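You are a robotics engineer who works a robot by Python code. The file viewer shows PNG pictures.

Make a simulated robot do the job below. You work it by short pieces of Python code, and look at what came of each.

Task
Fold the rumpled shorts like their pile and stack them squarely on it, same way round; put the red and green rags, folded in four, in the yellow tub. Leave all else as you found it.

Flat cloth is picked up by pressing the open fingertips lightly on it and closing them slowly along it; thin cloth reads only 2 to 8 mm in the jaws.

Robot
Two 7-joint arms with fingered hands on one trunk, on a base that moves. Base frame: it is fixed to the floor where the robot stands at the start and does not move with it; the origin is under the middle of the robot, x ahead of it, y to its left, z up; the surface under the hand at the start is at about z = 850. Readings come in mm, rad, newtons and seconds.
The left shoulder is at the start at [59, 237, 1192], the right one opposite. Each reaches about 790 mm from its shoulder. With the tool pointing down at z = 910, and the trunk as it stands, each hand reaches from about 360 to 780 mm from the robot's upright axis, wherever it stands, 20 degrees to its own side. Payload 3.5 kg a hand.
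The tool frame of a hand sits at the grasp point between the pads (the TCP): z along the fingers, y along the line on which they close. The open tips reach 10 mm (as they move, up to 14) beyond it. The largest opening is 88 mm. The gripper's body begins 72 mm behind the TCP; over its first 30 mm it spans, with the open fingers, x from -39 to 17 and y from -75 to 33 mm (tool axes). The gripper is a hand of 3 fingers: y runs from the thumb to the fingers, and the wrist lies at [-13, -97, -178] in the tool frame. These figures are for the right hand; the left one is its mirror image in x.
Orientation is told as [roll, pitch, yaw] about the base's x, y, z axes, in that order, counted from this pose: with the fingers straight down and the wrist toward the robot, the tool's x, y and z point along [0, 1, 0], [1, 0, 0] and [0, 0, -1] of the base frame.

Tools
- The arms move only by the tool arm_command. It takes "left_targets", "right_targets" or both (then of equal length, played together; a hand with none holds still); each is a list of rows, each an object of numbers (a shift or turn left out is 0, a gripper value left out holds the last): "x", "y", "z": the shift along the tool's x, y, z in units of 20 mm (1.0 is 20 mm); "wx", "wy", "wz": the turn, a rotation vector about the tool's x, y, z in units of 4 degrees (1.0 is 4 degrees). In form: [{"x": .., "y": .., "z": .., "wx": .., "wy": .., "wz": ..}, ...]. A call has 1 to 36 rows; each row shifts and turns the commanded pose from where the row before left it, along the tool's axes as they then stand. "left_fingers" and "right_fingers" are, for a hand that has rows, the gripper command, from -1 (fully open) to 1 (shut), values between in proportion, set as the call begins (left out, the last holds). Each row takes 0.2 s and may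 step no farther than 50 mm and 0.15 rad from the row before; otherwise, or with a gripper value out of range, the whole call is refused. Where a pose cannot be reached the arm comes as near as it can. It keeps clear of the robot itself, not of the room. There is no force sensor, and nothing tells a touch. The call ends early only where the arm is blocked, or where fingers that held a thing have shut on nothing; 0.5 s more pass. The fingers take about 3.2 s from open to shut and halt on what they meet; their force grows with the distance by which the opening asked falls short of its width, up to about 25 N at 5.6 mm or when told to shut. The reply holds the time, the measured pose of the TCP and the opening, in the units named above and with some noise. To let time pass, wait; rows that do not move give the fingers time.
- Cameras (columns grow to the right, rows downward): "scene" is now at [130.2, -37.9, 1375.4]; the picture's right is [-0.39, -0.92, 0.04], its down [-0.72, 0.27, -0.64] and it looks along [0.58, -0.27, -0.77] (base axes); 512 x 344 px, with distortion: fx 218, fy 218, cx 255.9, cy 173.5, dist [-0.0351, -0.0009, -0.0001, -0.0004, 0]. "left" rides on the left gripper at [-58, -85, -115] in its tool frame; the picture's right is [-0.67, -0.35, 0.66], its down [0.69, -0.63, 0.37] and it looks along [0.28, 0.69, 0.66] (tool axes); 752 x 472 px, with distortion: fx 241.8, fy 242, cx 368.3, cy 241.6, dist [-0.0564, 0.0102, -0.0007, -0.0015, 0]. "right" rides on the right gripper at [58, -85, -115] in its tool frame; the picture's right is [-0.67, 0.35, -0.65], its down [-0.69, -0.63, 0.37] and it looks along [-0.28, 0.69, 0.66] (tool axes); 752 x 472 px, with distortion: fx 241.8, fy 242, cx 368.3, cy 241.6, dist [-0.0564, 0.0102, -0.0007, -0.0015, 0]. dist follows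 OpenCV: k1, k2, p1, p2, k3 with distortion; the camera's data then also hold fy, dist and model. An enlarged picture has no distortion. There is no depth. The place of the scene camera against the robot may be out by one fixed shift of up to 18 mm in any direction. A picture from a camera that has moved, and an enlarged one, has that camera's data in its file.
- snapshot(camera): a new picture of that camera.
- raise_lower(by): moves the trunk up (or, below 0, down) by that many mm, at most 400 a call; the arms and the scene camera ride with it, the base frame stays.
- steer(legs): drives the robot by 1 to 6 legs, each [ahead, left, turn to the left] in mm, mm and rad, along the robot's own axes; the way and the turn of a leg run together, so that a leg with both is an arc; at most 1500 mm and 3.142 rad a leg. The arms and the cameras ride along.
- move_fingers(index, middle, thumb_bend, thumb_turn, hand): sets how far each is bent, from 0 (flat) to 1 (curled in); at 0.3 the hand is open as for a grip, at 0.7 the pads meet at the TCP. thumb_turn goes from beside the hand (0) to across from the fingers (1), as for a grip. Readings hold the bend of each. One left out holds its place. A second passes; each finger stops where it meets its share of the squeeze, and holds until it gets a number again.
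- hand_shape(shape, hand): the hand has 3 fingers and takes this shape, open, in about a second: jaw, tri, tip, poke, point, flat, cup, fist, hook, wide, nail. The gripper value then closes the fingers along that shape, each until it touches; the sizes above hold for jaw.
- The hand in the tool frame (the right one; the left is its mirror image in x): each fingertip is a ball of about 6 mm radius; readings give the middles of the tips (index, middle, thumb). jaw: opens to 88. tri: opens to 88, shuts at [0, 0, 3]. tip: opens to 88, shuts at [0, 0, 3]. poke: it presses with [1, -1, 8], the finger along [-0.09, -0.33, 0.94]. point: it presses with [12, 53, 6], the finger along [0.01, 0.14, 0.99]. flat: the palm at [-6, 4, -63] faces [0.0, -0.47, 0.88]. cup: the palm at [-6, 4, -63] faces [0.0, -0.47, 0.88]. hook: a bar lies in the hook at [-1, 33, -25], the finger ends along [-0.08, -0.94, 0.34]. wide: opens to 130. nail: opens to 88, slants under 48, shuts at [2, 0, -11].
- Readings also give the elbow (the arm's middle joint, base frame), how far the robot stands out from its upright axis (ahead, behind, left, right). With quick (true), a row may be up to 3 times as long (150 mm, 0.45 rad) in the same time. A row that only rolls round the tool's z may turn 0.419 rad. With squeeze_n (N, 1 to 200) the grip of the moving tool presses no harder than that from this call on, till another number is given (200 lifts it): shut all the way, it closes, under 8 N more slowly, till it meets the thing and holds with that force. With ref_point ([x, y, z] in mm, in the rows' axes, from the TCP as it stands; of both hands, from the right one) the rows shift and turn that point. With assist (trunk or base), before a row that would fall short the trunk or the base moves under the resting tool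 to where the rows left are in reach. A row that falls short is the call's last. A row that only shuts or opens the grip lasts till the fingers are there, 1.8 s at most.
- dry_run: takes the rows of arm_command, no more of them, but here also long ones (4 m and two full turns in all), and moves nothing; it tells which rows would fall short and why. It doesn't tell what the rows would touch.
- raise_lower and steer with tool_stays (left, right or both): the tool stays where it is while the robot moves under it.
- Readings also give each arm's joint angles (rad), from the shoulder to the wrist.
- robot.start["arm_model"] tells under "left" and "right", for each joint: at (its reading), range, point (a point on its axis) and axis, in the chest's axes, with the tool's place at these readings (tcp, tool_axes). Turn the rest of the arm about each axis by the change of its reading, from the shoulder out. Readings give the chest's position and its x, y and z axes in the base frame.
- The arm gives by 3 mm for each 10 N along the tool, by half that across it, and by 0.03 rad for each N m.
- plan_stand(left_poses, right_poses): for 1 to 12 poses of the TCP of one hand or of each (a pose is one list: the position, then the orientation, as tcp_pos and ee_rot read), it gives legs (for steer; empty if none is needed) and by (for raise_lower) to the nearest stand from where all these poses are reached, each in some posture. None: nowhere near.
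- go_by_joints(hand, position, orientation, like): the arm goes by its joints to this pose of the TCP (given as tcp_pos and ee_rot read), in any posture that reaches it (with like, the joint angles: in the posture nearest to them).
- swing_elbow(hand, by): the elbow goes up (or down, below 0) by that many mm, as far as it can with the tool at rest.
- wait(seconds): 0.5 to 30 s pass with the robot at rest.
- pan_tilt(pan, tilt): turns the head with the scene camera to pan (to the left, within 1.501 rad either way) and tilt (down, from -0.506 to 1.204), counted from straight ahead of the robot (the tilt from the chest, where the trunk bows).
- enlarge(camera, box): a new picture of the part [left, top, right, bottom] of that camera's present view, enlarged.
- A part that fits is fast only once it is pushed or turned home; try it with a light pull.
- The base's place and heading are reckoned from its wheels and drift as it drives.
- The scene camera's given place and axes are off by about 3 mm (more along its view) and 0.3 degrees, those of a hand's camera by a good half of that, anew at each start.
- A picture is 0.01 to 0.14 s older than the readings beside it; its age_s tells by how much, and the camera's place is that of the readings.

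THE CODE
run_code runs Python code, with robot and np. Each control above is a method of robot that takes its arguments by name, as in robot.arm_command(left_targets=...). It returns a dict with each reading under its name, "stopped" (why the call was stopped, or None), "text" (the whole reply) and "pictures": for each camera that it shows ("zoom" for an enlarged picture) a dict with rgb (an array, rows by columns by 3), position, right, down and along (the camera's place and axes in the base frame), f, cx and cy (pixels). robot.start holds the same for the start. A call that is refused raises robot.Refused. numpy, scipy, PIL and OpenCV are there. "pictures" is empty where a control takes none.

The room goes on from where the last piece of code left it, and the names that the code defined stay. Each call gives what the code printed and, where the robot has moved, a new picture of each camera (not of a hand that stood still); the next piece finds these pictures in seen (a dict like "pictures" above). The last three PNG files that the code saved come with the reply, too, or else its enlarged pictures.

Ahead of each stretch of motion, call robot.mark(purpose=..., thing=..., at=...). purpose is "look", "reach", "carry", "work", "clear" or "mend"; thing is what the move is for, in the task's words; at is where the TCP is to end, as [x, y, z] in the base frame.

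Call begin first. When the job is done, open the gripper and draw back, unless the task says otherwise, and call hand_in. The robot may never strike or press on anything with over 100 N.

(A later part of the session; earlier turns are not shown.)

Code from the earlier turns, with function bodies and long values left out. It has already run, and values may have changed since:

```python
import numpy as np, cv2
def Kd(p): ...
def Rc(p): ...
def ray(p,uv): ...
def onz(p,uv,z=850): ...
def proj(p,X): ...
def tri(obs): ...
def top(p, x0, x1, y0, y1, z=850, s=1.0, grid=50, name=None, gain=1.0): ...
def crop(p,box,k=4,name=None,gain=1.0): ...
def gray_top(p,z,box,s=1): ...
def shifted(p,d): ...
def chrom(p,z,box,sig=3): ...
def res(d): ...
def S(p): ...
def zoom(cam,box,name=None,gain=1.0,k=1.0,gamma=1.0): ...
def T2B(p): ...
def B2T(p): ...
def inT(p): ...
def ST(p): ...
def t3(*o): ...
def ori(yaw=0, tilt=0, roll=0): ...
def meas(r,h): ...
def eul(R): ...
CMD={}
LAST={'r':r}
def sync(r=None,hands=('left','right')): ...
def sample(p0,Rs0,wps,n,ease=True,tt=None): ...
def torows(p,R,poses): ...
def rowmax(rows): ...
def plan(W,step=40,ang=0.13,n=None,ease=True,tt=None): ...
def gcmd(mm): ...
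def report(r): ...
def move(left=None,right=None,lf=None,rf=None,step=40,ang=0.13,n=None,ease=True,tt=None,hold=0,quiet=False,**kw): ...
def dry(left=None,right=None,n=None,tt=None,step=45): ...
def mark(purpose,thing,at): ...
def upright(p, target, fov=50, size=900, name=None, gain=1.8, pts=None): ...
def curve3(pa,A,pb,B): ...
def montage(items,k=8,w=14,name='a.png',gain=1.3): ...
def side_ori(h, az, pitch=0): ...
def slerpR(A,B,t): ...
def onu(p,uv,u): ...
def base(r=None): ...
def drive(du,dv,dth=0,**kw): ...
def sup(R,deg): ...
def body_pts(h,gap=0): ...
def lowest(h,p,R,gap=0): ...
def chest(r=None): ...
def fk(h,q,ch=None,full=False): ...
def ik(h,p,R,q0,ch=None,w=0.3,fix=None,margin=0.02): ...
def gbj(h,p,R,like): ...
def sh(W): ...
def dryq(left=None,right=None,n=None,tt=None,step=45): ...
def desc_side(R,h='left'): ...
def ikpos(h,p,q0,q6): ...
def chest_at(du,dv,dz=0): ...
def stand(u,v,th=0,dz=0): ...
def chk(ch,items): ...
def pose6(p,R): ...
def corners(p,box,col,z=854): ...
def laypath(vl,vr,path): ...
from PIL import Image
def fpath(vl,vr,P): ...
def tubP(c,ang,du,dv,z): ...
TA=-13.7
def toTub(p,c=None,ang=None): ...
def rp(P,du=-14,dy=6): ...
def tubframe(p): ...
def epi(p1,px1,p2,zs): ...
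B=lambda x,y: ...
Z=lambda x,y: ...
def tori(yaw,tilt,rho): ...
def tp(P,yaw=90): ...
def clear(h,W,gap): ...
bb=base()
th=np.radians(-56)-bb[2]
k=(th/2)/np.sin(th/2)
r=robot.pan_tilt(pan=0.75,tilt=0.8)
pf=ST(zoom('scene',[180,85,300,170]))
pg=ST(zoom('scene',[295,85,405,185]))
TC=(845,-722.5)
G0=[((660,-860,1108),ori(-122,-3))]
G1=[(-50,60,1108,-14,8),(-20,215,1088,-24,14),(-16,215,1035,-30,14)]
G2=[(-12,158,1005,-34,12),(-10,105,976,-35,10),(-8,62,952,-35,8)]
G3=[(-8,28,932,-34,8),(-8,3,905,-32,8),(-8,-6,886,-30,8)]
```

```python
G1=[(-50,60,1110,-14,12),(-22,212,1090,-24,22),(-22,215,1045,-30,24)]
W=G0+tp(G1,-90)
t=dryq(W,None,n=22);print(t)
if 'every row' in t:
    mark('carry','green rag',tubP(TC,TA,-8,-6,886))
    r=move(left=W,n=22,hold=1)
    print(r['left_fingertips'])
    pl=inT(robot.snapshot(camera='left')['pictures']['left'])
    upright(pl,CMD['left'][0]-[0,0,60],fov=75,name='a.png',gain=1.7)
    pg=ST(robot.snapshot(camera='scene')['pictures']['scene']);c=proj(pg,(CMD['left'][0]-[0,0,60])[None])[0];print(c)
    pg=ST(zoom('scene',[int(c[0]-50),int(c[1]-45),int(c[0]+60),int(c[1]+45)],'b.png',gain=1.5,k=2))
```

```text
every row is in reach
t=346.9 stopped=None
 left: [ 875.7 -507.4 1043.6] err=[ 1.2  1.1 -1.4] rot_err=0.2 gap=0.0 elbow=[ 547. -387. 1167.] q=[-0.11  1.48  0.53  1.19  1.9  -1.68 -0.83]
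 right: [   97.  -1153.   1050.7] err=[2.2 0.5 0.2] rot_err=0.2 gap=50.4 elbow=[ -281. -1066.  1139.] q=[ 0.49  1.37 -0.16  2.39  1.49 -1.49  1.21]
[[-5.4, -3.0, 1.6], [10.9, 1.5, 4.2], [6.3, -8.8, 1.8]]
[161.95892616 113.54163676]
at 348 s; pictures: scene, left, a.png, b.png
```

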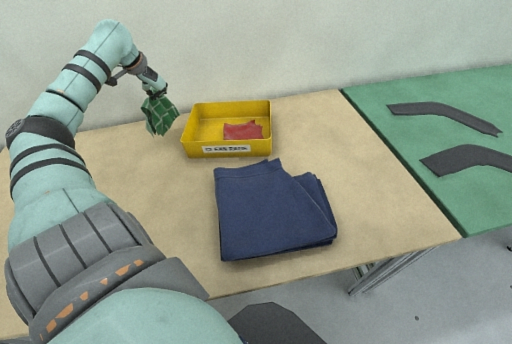

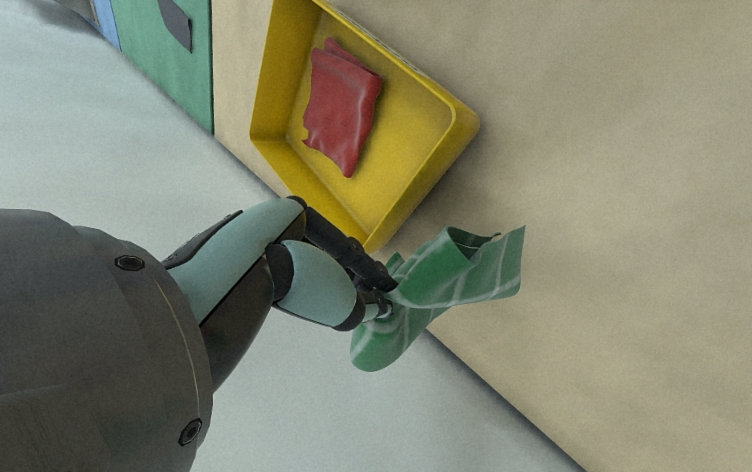

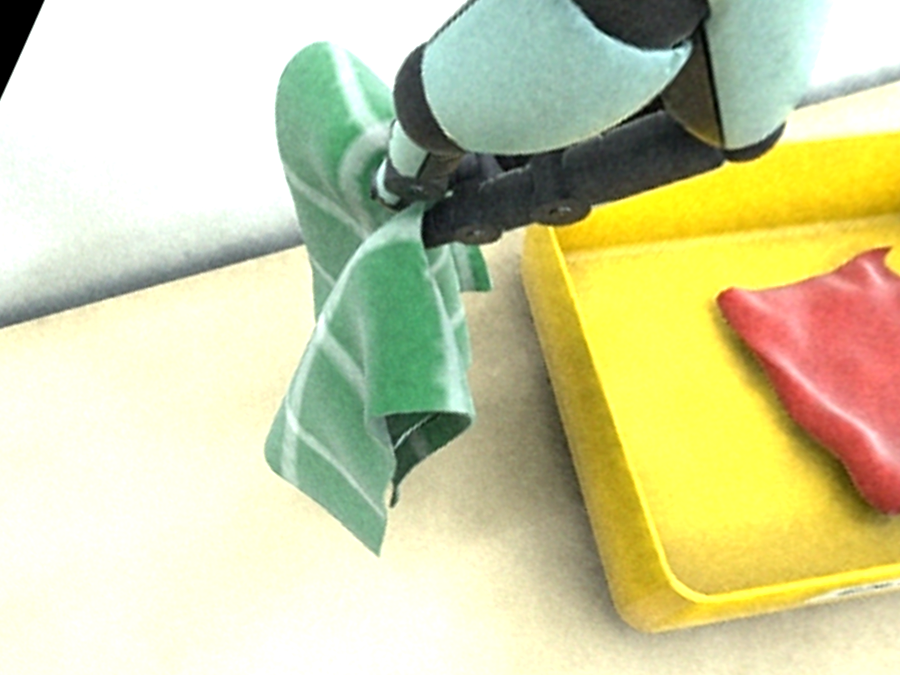

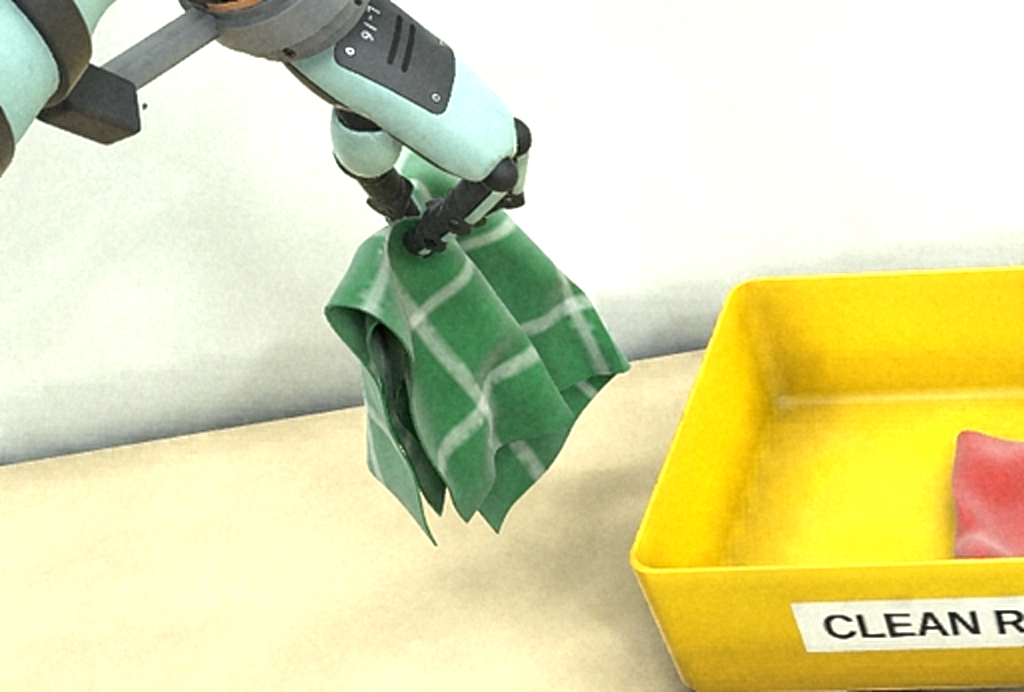

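```python
a=upright(pl,CMD['left'][0]-[0,0,60],fov=75)
for n,a_,b_ in [('far lead corner',(490,290),(628,370)),('near outer corner',(380,553),(435,545)),('ridge near end',(420,412),(345,305)),('FL rim',(535,228),(740,285)),('NL rim',(690,598),(637,563))]:
    X,e=t3((a,a_),(pg,Z(*b_)));print(n,toTub(X),e)
print(toTub(CMD['left'][0]))
```

```text
far lead corner [ 38. 185. 932.] [1.3 1.3]
near outer corner [-73. 251. 921.] [0.8 0.8]
ridge near end [ -80.  230. 1049.] [0.6 0.6]
FL rim [ 92. 144. 929.] [13.9 13.9]
NL rim [-107.  144.  933.] [1. 1.]
[ -22.  215. 1045.]
at 348 s; pictures: none, as the robot has not moved
```

```python
def tpy(P): return [(tubP(TC,TA,du,dv,z),tori(y,t,rho)) for du,dv,z,t,rho,y in P]
G2=[(-28,200,1012,-32,22,-92),(-24,155,990,-34,18,-96),(-16,105,968,-35,12,-100),(-8,62,950,-35,6,-102)]
W=tpy(G2)
t=dryq(W,None,n=12);print(t)
if 'every row' in t:
    r=move(left=W,n=12)
    print(r['left_fingertips'])
    pl=inT(robot.snapshot(camera='left')['pictures']['left'])
    upright(pl,tubP(TC,TA,-10,110,935),fov=75,name='a.png',gain=1.8)
    pg=ST(zoom('scene',[150,85,260,170],'b.png',gain=1.5,k=2))
```

```text
every row is in reach
t=353.9 stopped=None
 left: [ 853.  -660.9  949.1] err=[ 1.1 -0.6 -0.9] rot_err=0.2 gap=0.0 elbow=[ 593. -524. 1125.] q=[ 0.7   1.23 -0.24  0.96  1.8  -1.96 -0.71]
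 right: [   96.7 -1153.3  1050.6] err=[1.9 0.3 0.1] rot_err=0.2 gap=50.4 elbow=[ -282. -1066.  1140.] q=[ 0.48  1.37 -0.16  2.39  1.49 -1.49  1.21]
[[-5.4, -3.0, 1.6], [10.9, 1.5, 4.2], [6.3, -8.8, 1.8]]
at 354 s; pictures: scene, left, a.png, b.png
```

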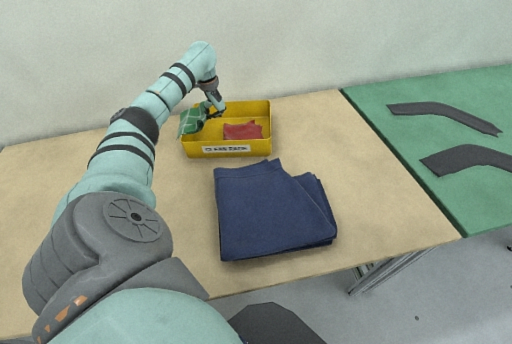

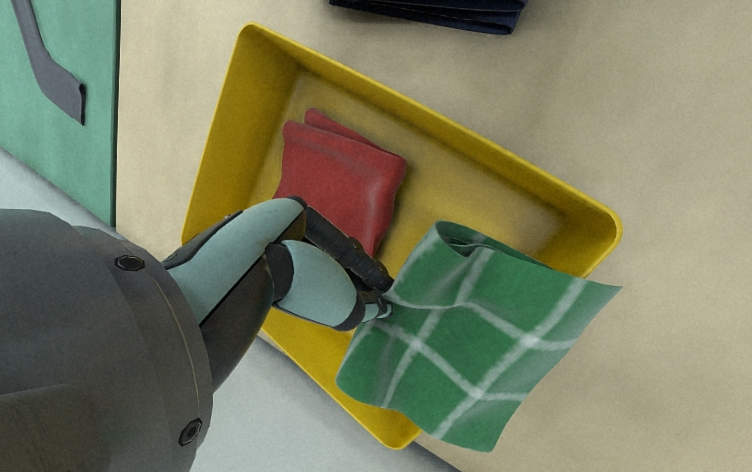

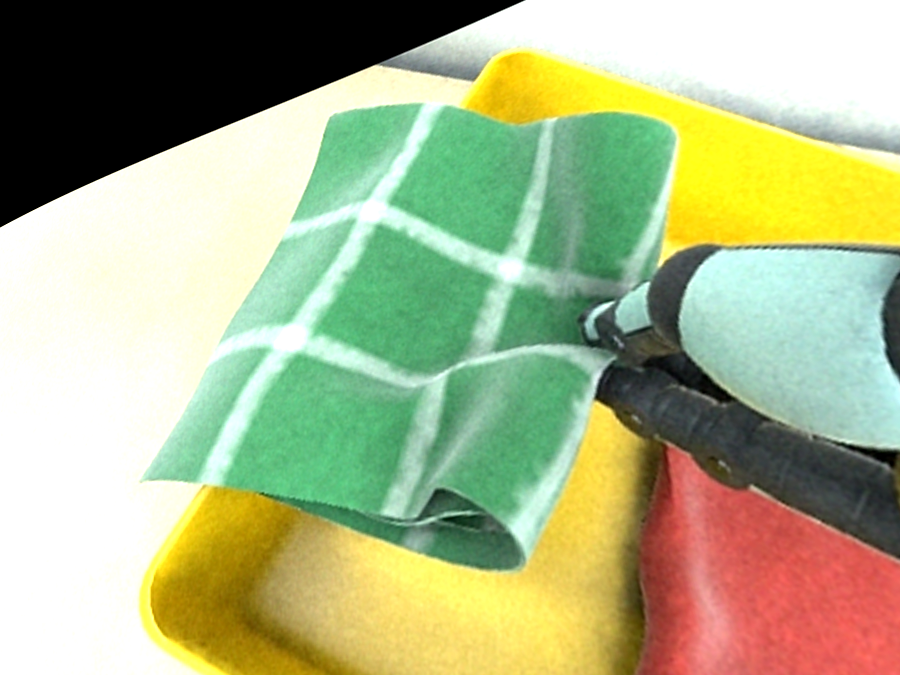

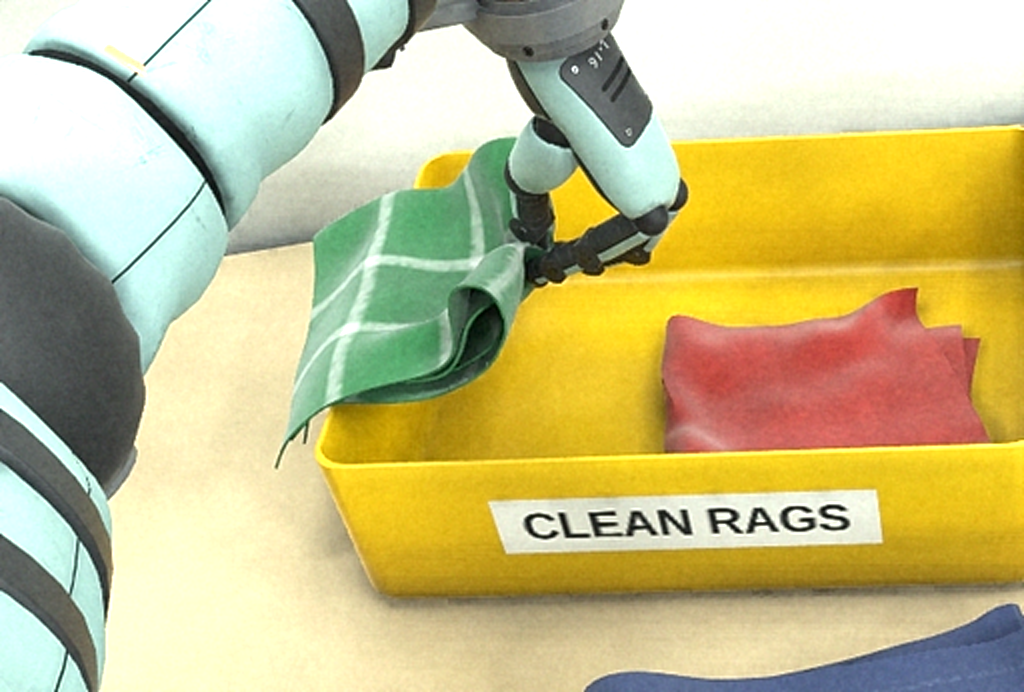

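```python
G3=[(-5,28,933,-34,5,-100),(-3,2,907,-33,4,-98),(-3,-2,887,-32,3,-97)]
W=tpy(G3)
t=dryq(W,None,n=11);print(t)
if 'every row' in t:
    r=move(left=W,n=11,hold=1)
    print(r['left_fingertips'])
    pl=inT(robot.snapshot(camera='left')['pictures']['left'])
    upright(pl,tubP(TC,TA,-10,60,865),fov=80,name='a.png',gain=1.8)
    pg=ST(zoom('scene',[170,90,280,170],'b.png',gain=1.5,k=2))
```

```text
every row is in reach
t=356.9 stopped=None
 left: [ 842.5 -724.4  885.9] err=[ 0.9 -0.6 -1.1] rot_err=0.3 gap=0.0 elbow=[ 589. -592. 1103.] q=[ 0.87  1.02 -0.32  0.68  1.66 -1.82 -0.76]
 right: [   96.5 -1153.3  1050.6] err=[1.7 0.2 0.1] rot_err=0.2 gap=50.4 elbow=[ -282. -1066.  1140.] q=[ 0.48  1.37 -0.16  2.39  1.49 -1.49  1.21]
[[-5.4, -3.0, 1.6], [10.9, 1.5, 4.2], [6.3, -8.8, 1.8]]
at 357 s; pictures: scene, left, a.png, b.png
```

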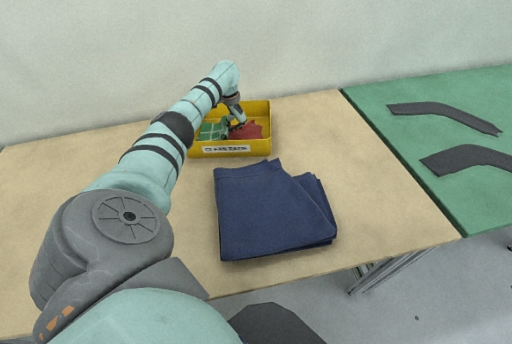

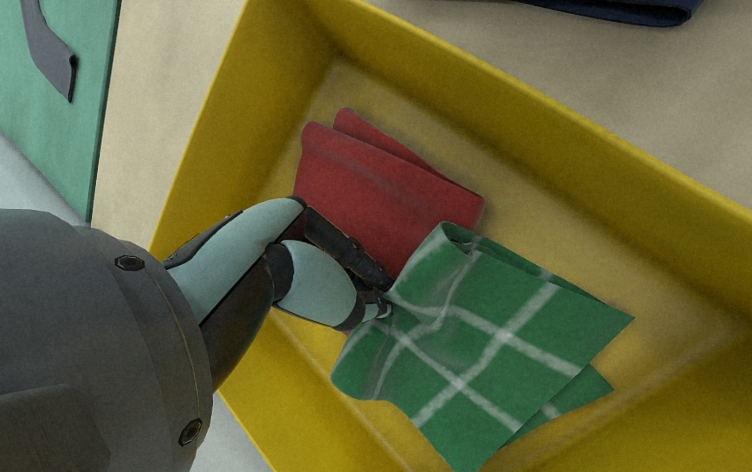

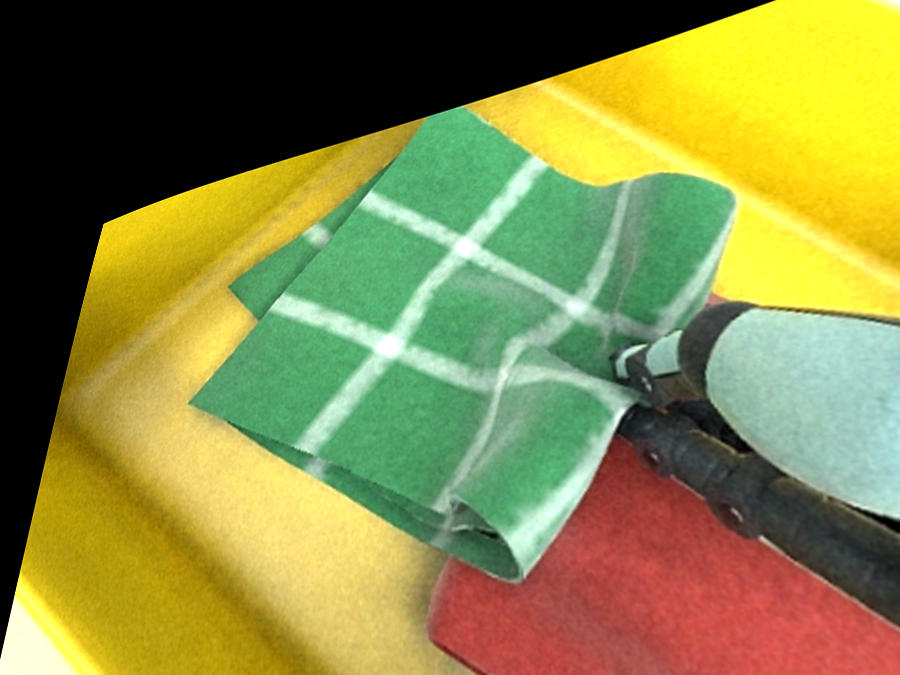

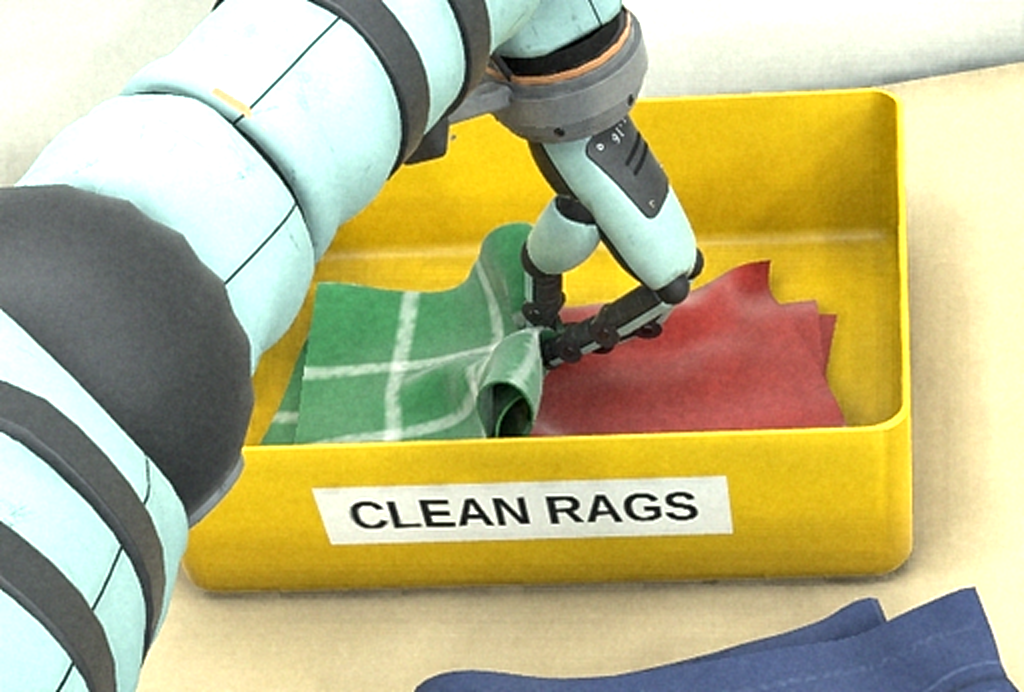

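```python
mark('clear','green rag',tubP(TC,TA,-20,-5,950))
r=move(left=tpy([(-3,-6,892,-27,3,-97)]),lf=24,n=2,hold=3,quiet=True)
r=move(left=tpy([(-5,-16,906,-20,4,-95),(-18,-8,950,-6,8,-90)]),n=7)
pl=inT(robot.snapshot(camera='left')['pictures']['left'])
upright(pl,tubP(TC,TA,-10,40,865),fov=75,name='a.png',gain=1.8)
pg=ST(zoom('scene',[170,90,280,170],'b.png',gain=1.5,k=2))
top(tubframe(pl),-120,120,-160,160,z=865,s=3,gain=1.8,grid=20,name='c.png');
```

```text
t=360.0 stopped=None
 left: [ 826.2 -726.5  950. ] err=[ 0.6 -0.4  0. ] rot_err=0.1 gap=25.1 elbow=[ 583. -504. 1098.] q=[ 0.55  1.18  0.02  1.02  2.02 -1.74 -0.7 ]
 right: [   96.9 -1153.4  1050.5] err=[2.1 0.1 0. ] rot_err=0.2 gap=50.4 elbow=[ -281. -1066.  1139.] q=[ 0.48  1.37 -0.16  2.39  1.49 -1.49  1.21]
at 360 s; pictures: scene, left, a.png, b.png, c.png
```

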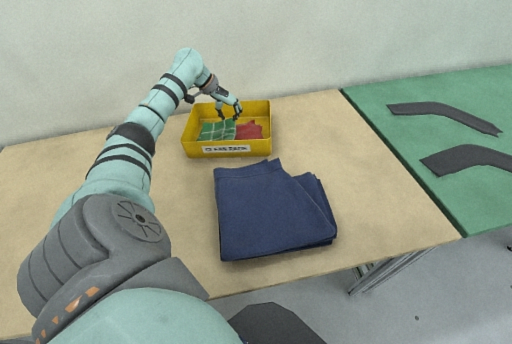

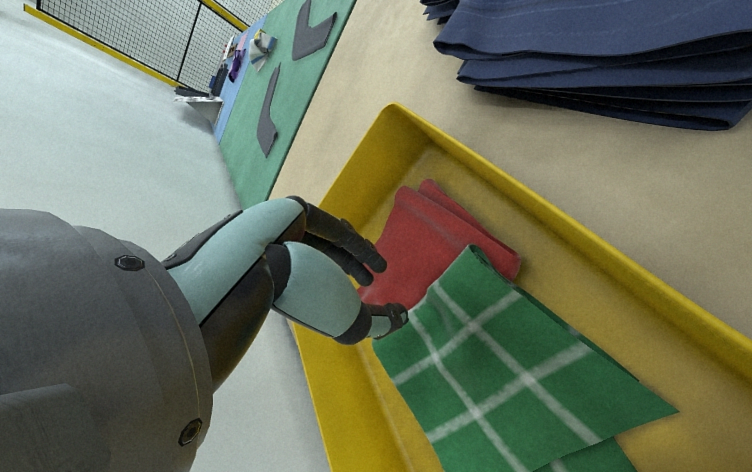

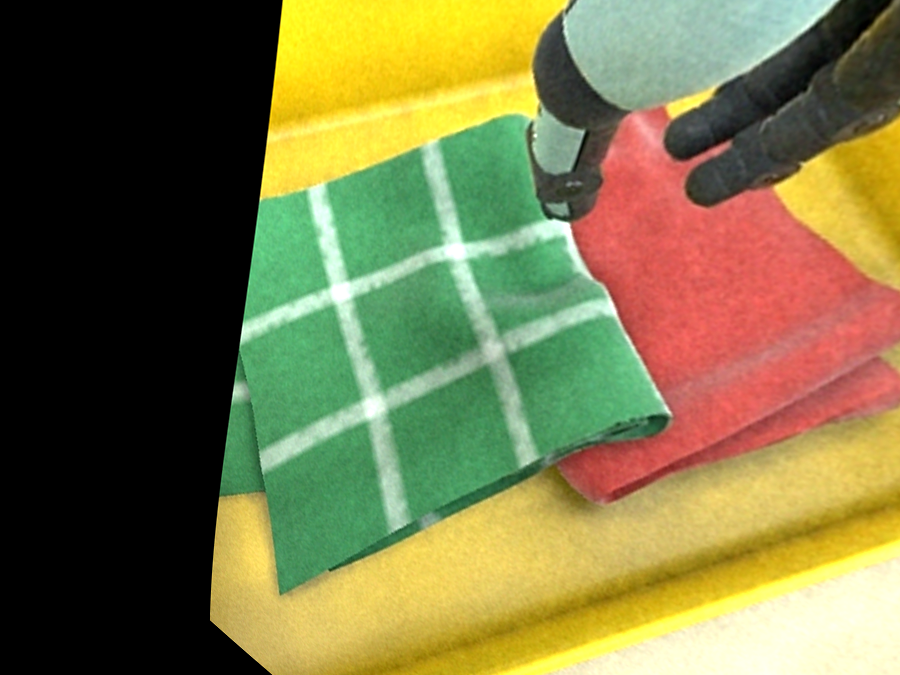

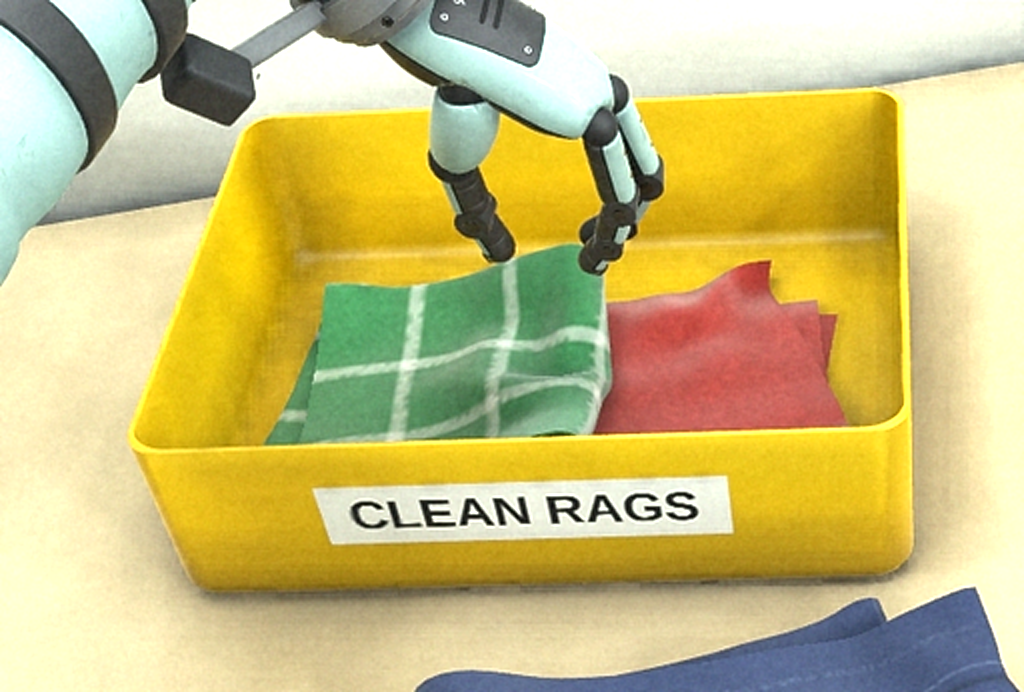

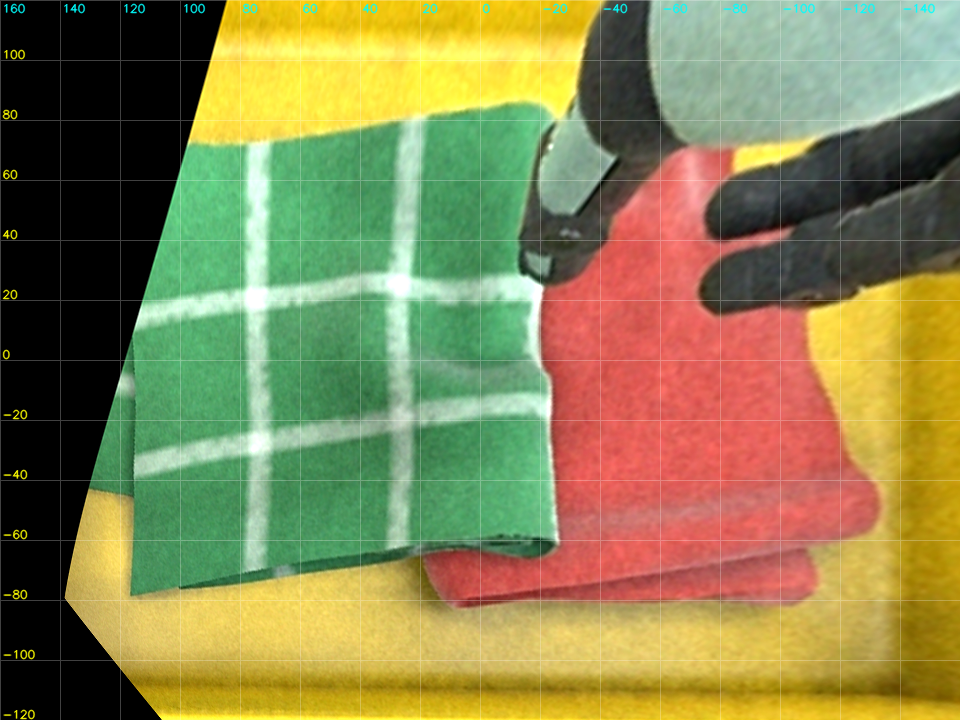

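```python
W=[((800,-690,1010),ori(-98,0)),((720,-560,1055),ori(-80,4)),((660,-450,1060),ori(-62,8))]
t=dryq(W,None,n=13);print(t)
if 'every row' in t:
    mark('clear','green rag',(660,-450,1060))
    r=move(left=W,lf=88,n=13)
    pg=ST(zoom('scene',[170,90,285,170],'a.png',gain=1.4,k=2))
    pk=ST(zoom('scene',[195,148,355,272],'b.png',gain=1.7,k=2))
    pl=inT(robot.snapshot(camera='left')['pictures']['left'])
    upright(pl,(530,-780,885),fov=60,name='c.png',gain=2.2)
```

```text
every row is in reach
t=363.6 stopped=None
 left: [ 661.2 -449.7 1059.1] err=[ 1.2  0.3 -0.9] rot_err=0.3 gap=82.3 elbow=[ 372. -272. 1082.] q=[-0.74  0.84  1.35  1.9   2.31 -1.78 -0.04]
 right: [   96.2 -1152.8  1050.7] err=[1.4 0.7 0.2] rot_err=0.2 gap=50.4 elbow=[ -281. -1066.  1139.] q=[ 0.48  1.36 -0.17  2.38  1.49 -1.49  1.21]
at 364 s; pictures: scene, left, a.png, b.png, c.png
```

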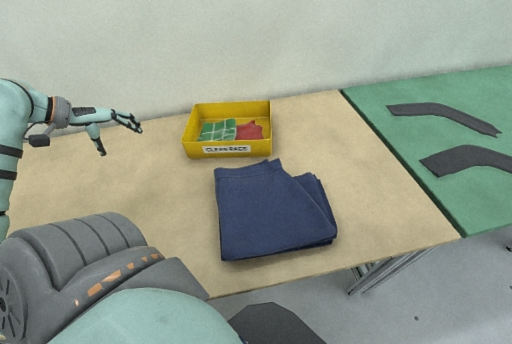

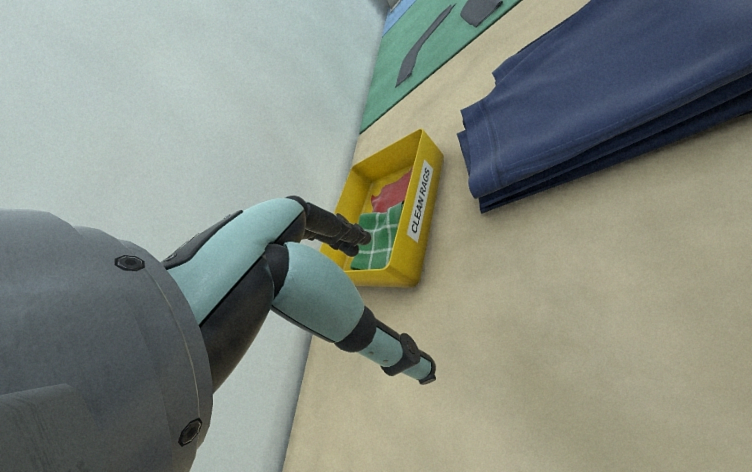

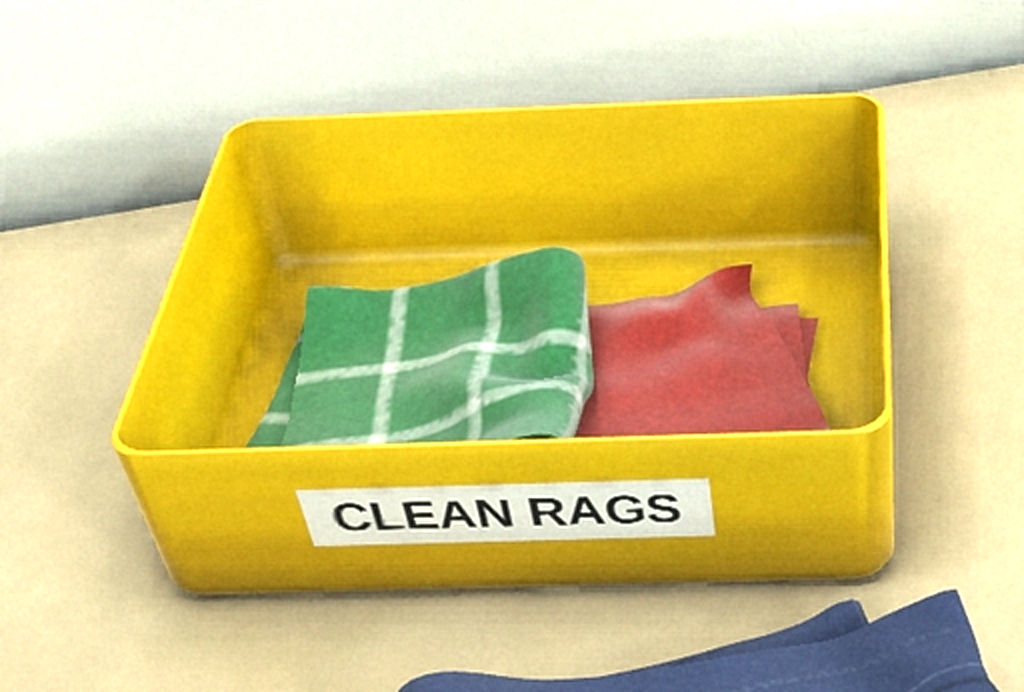

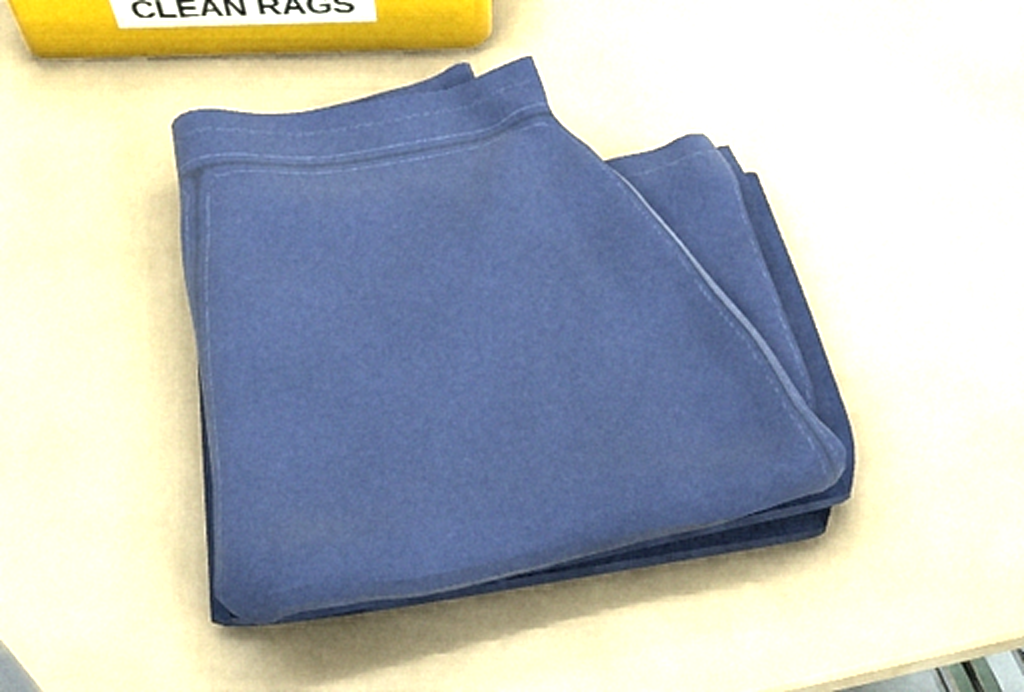

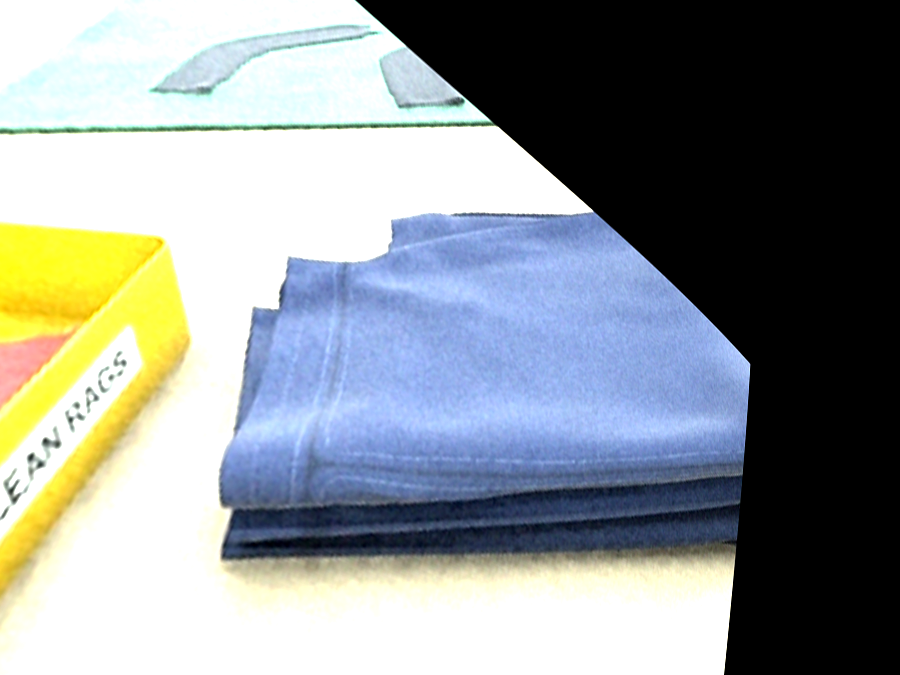

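Request:
hand_in()

```text
Handed in.
```

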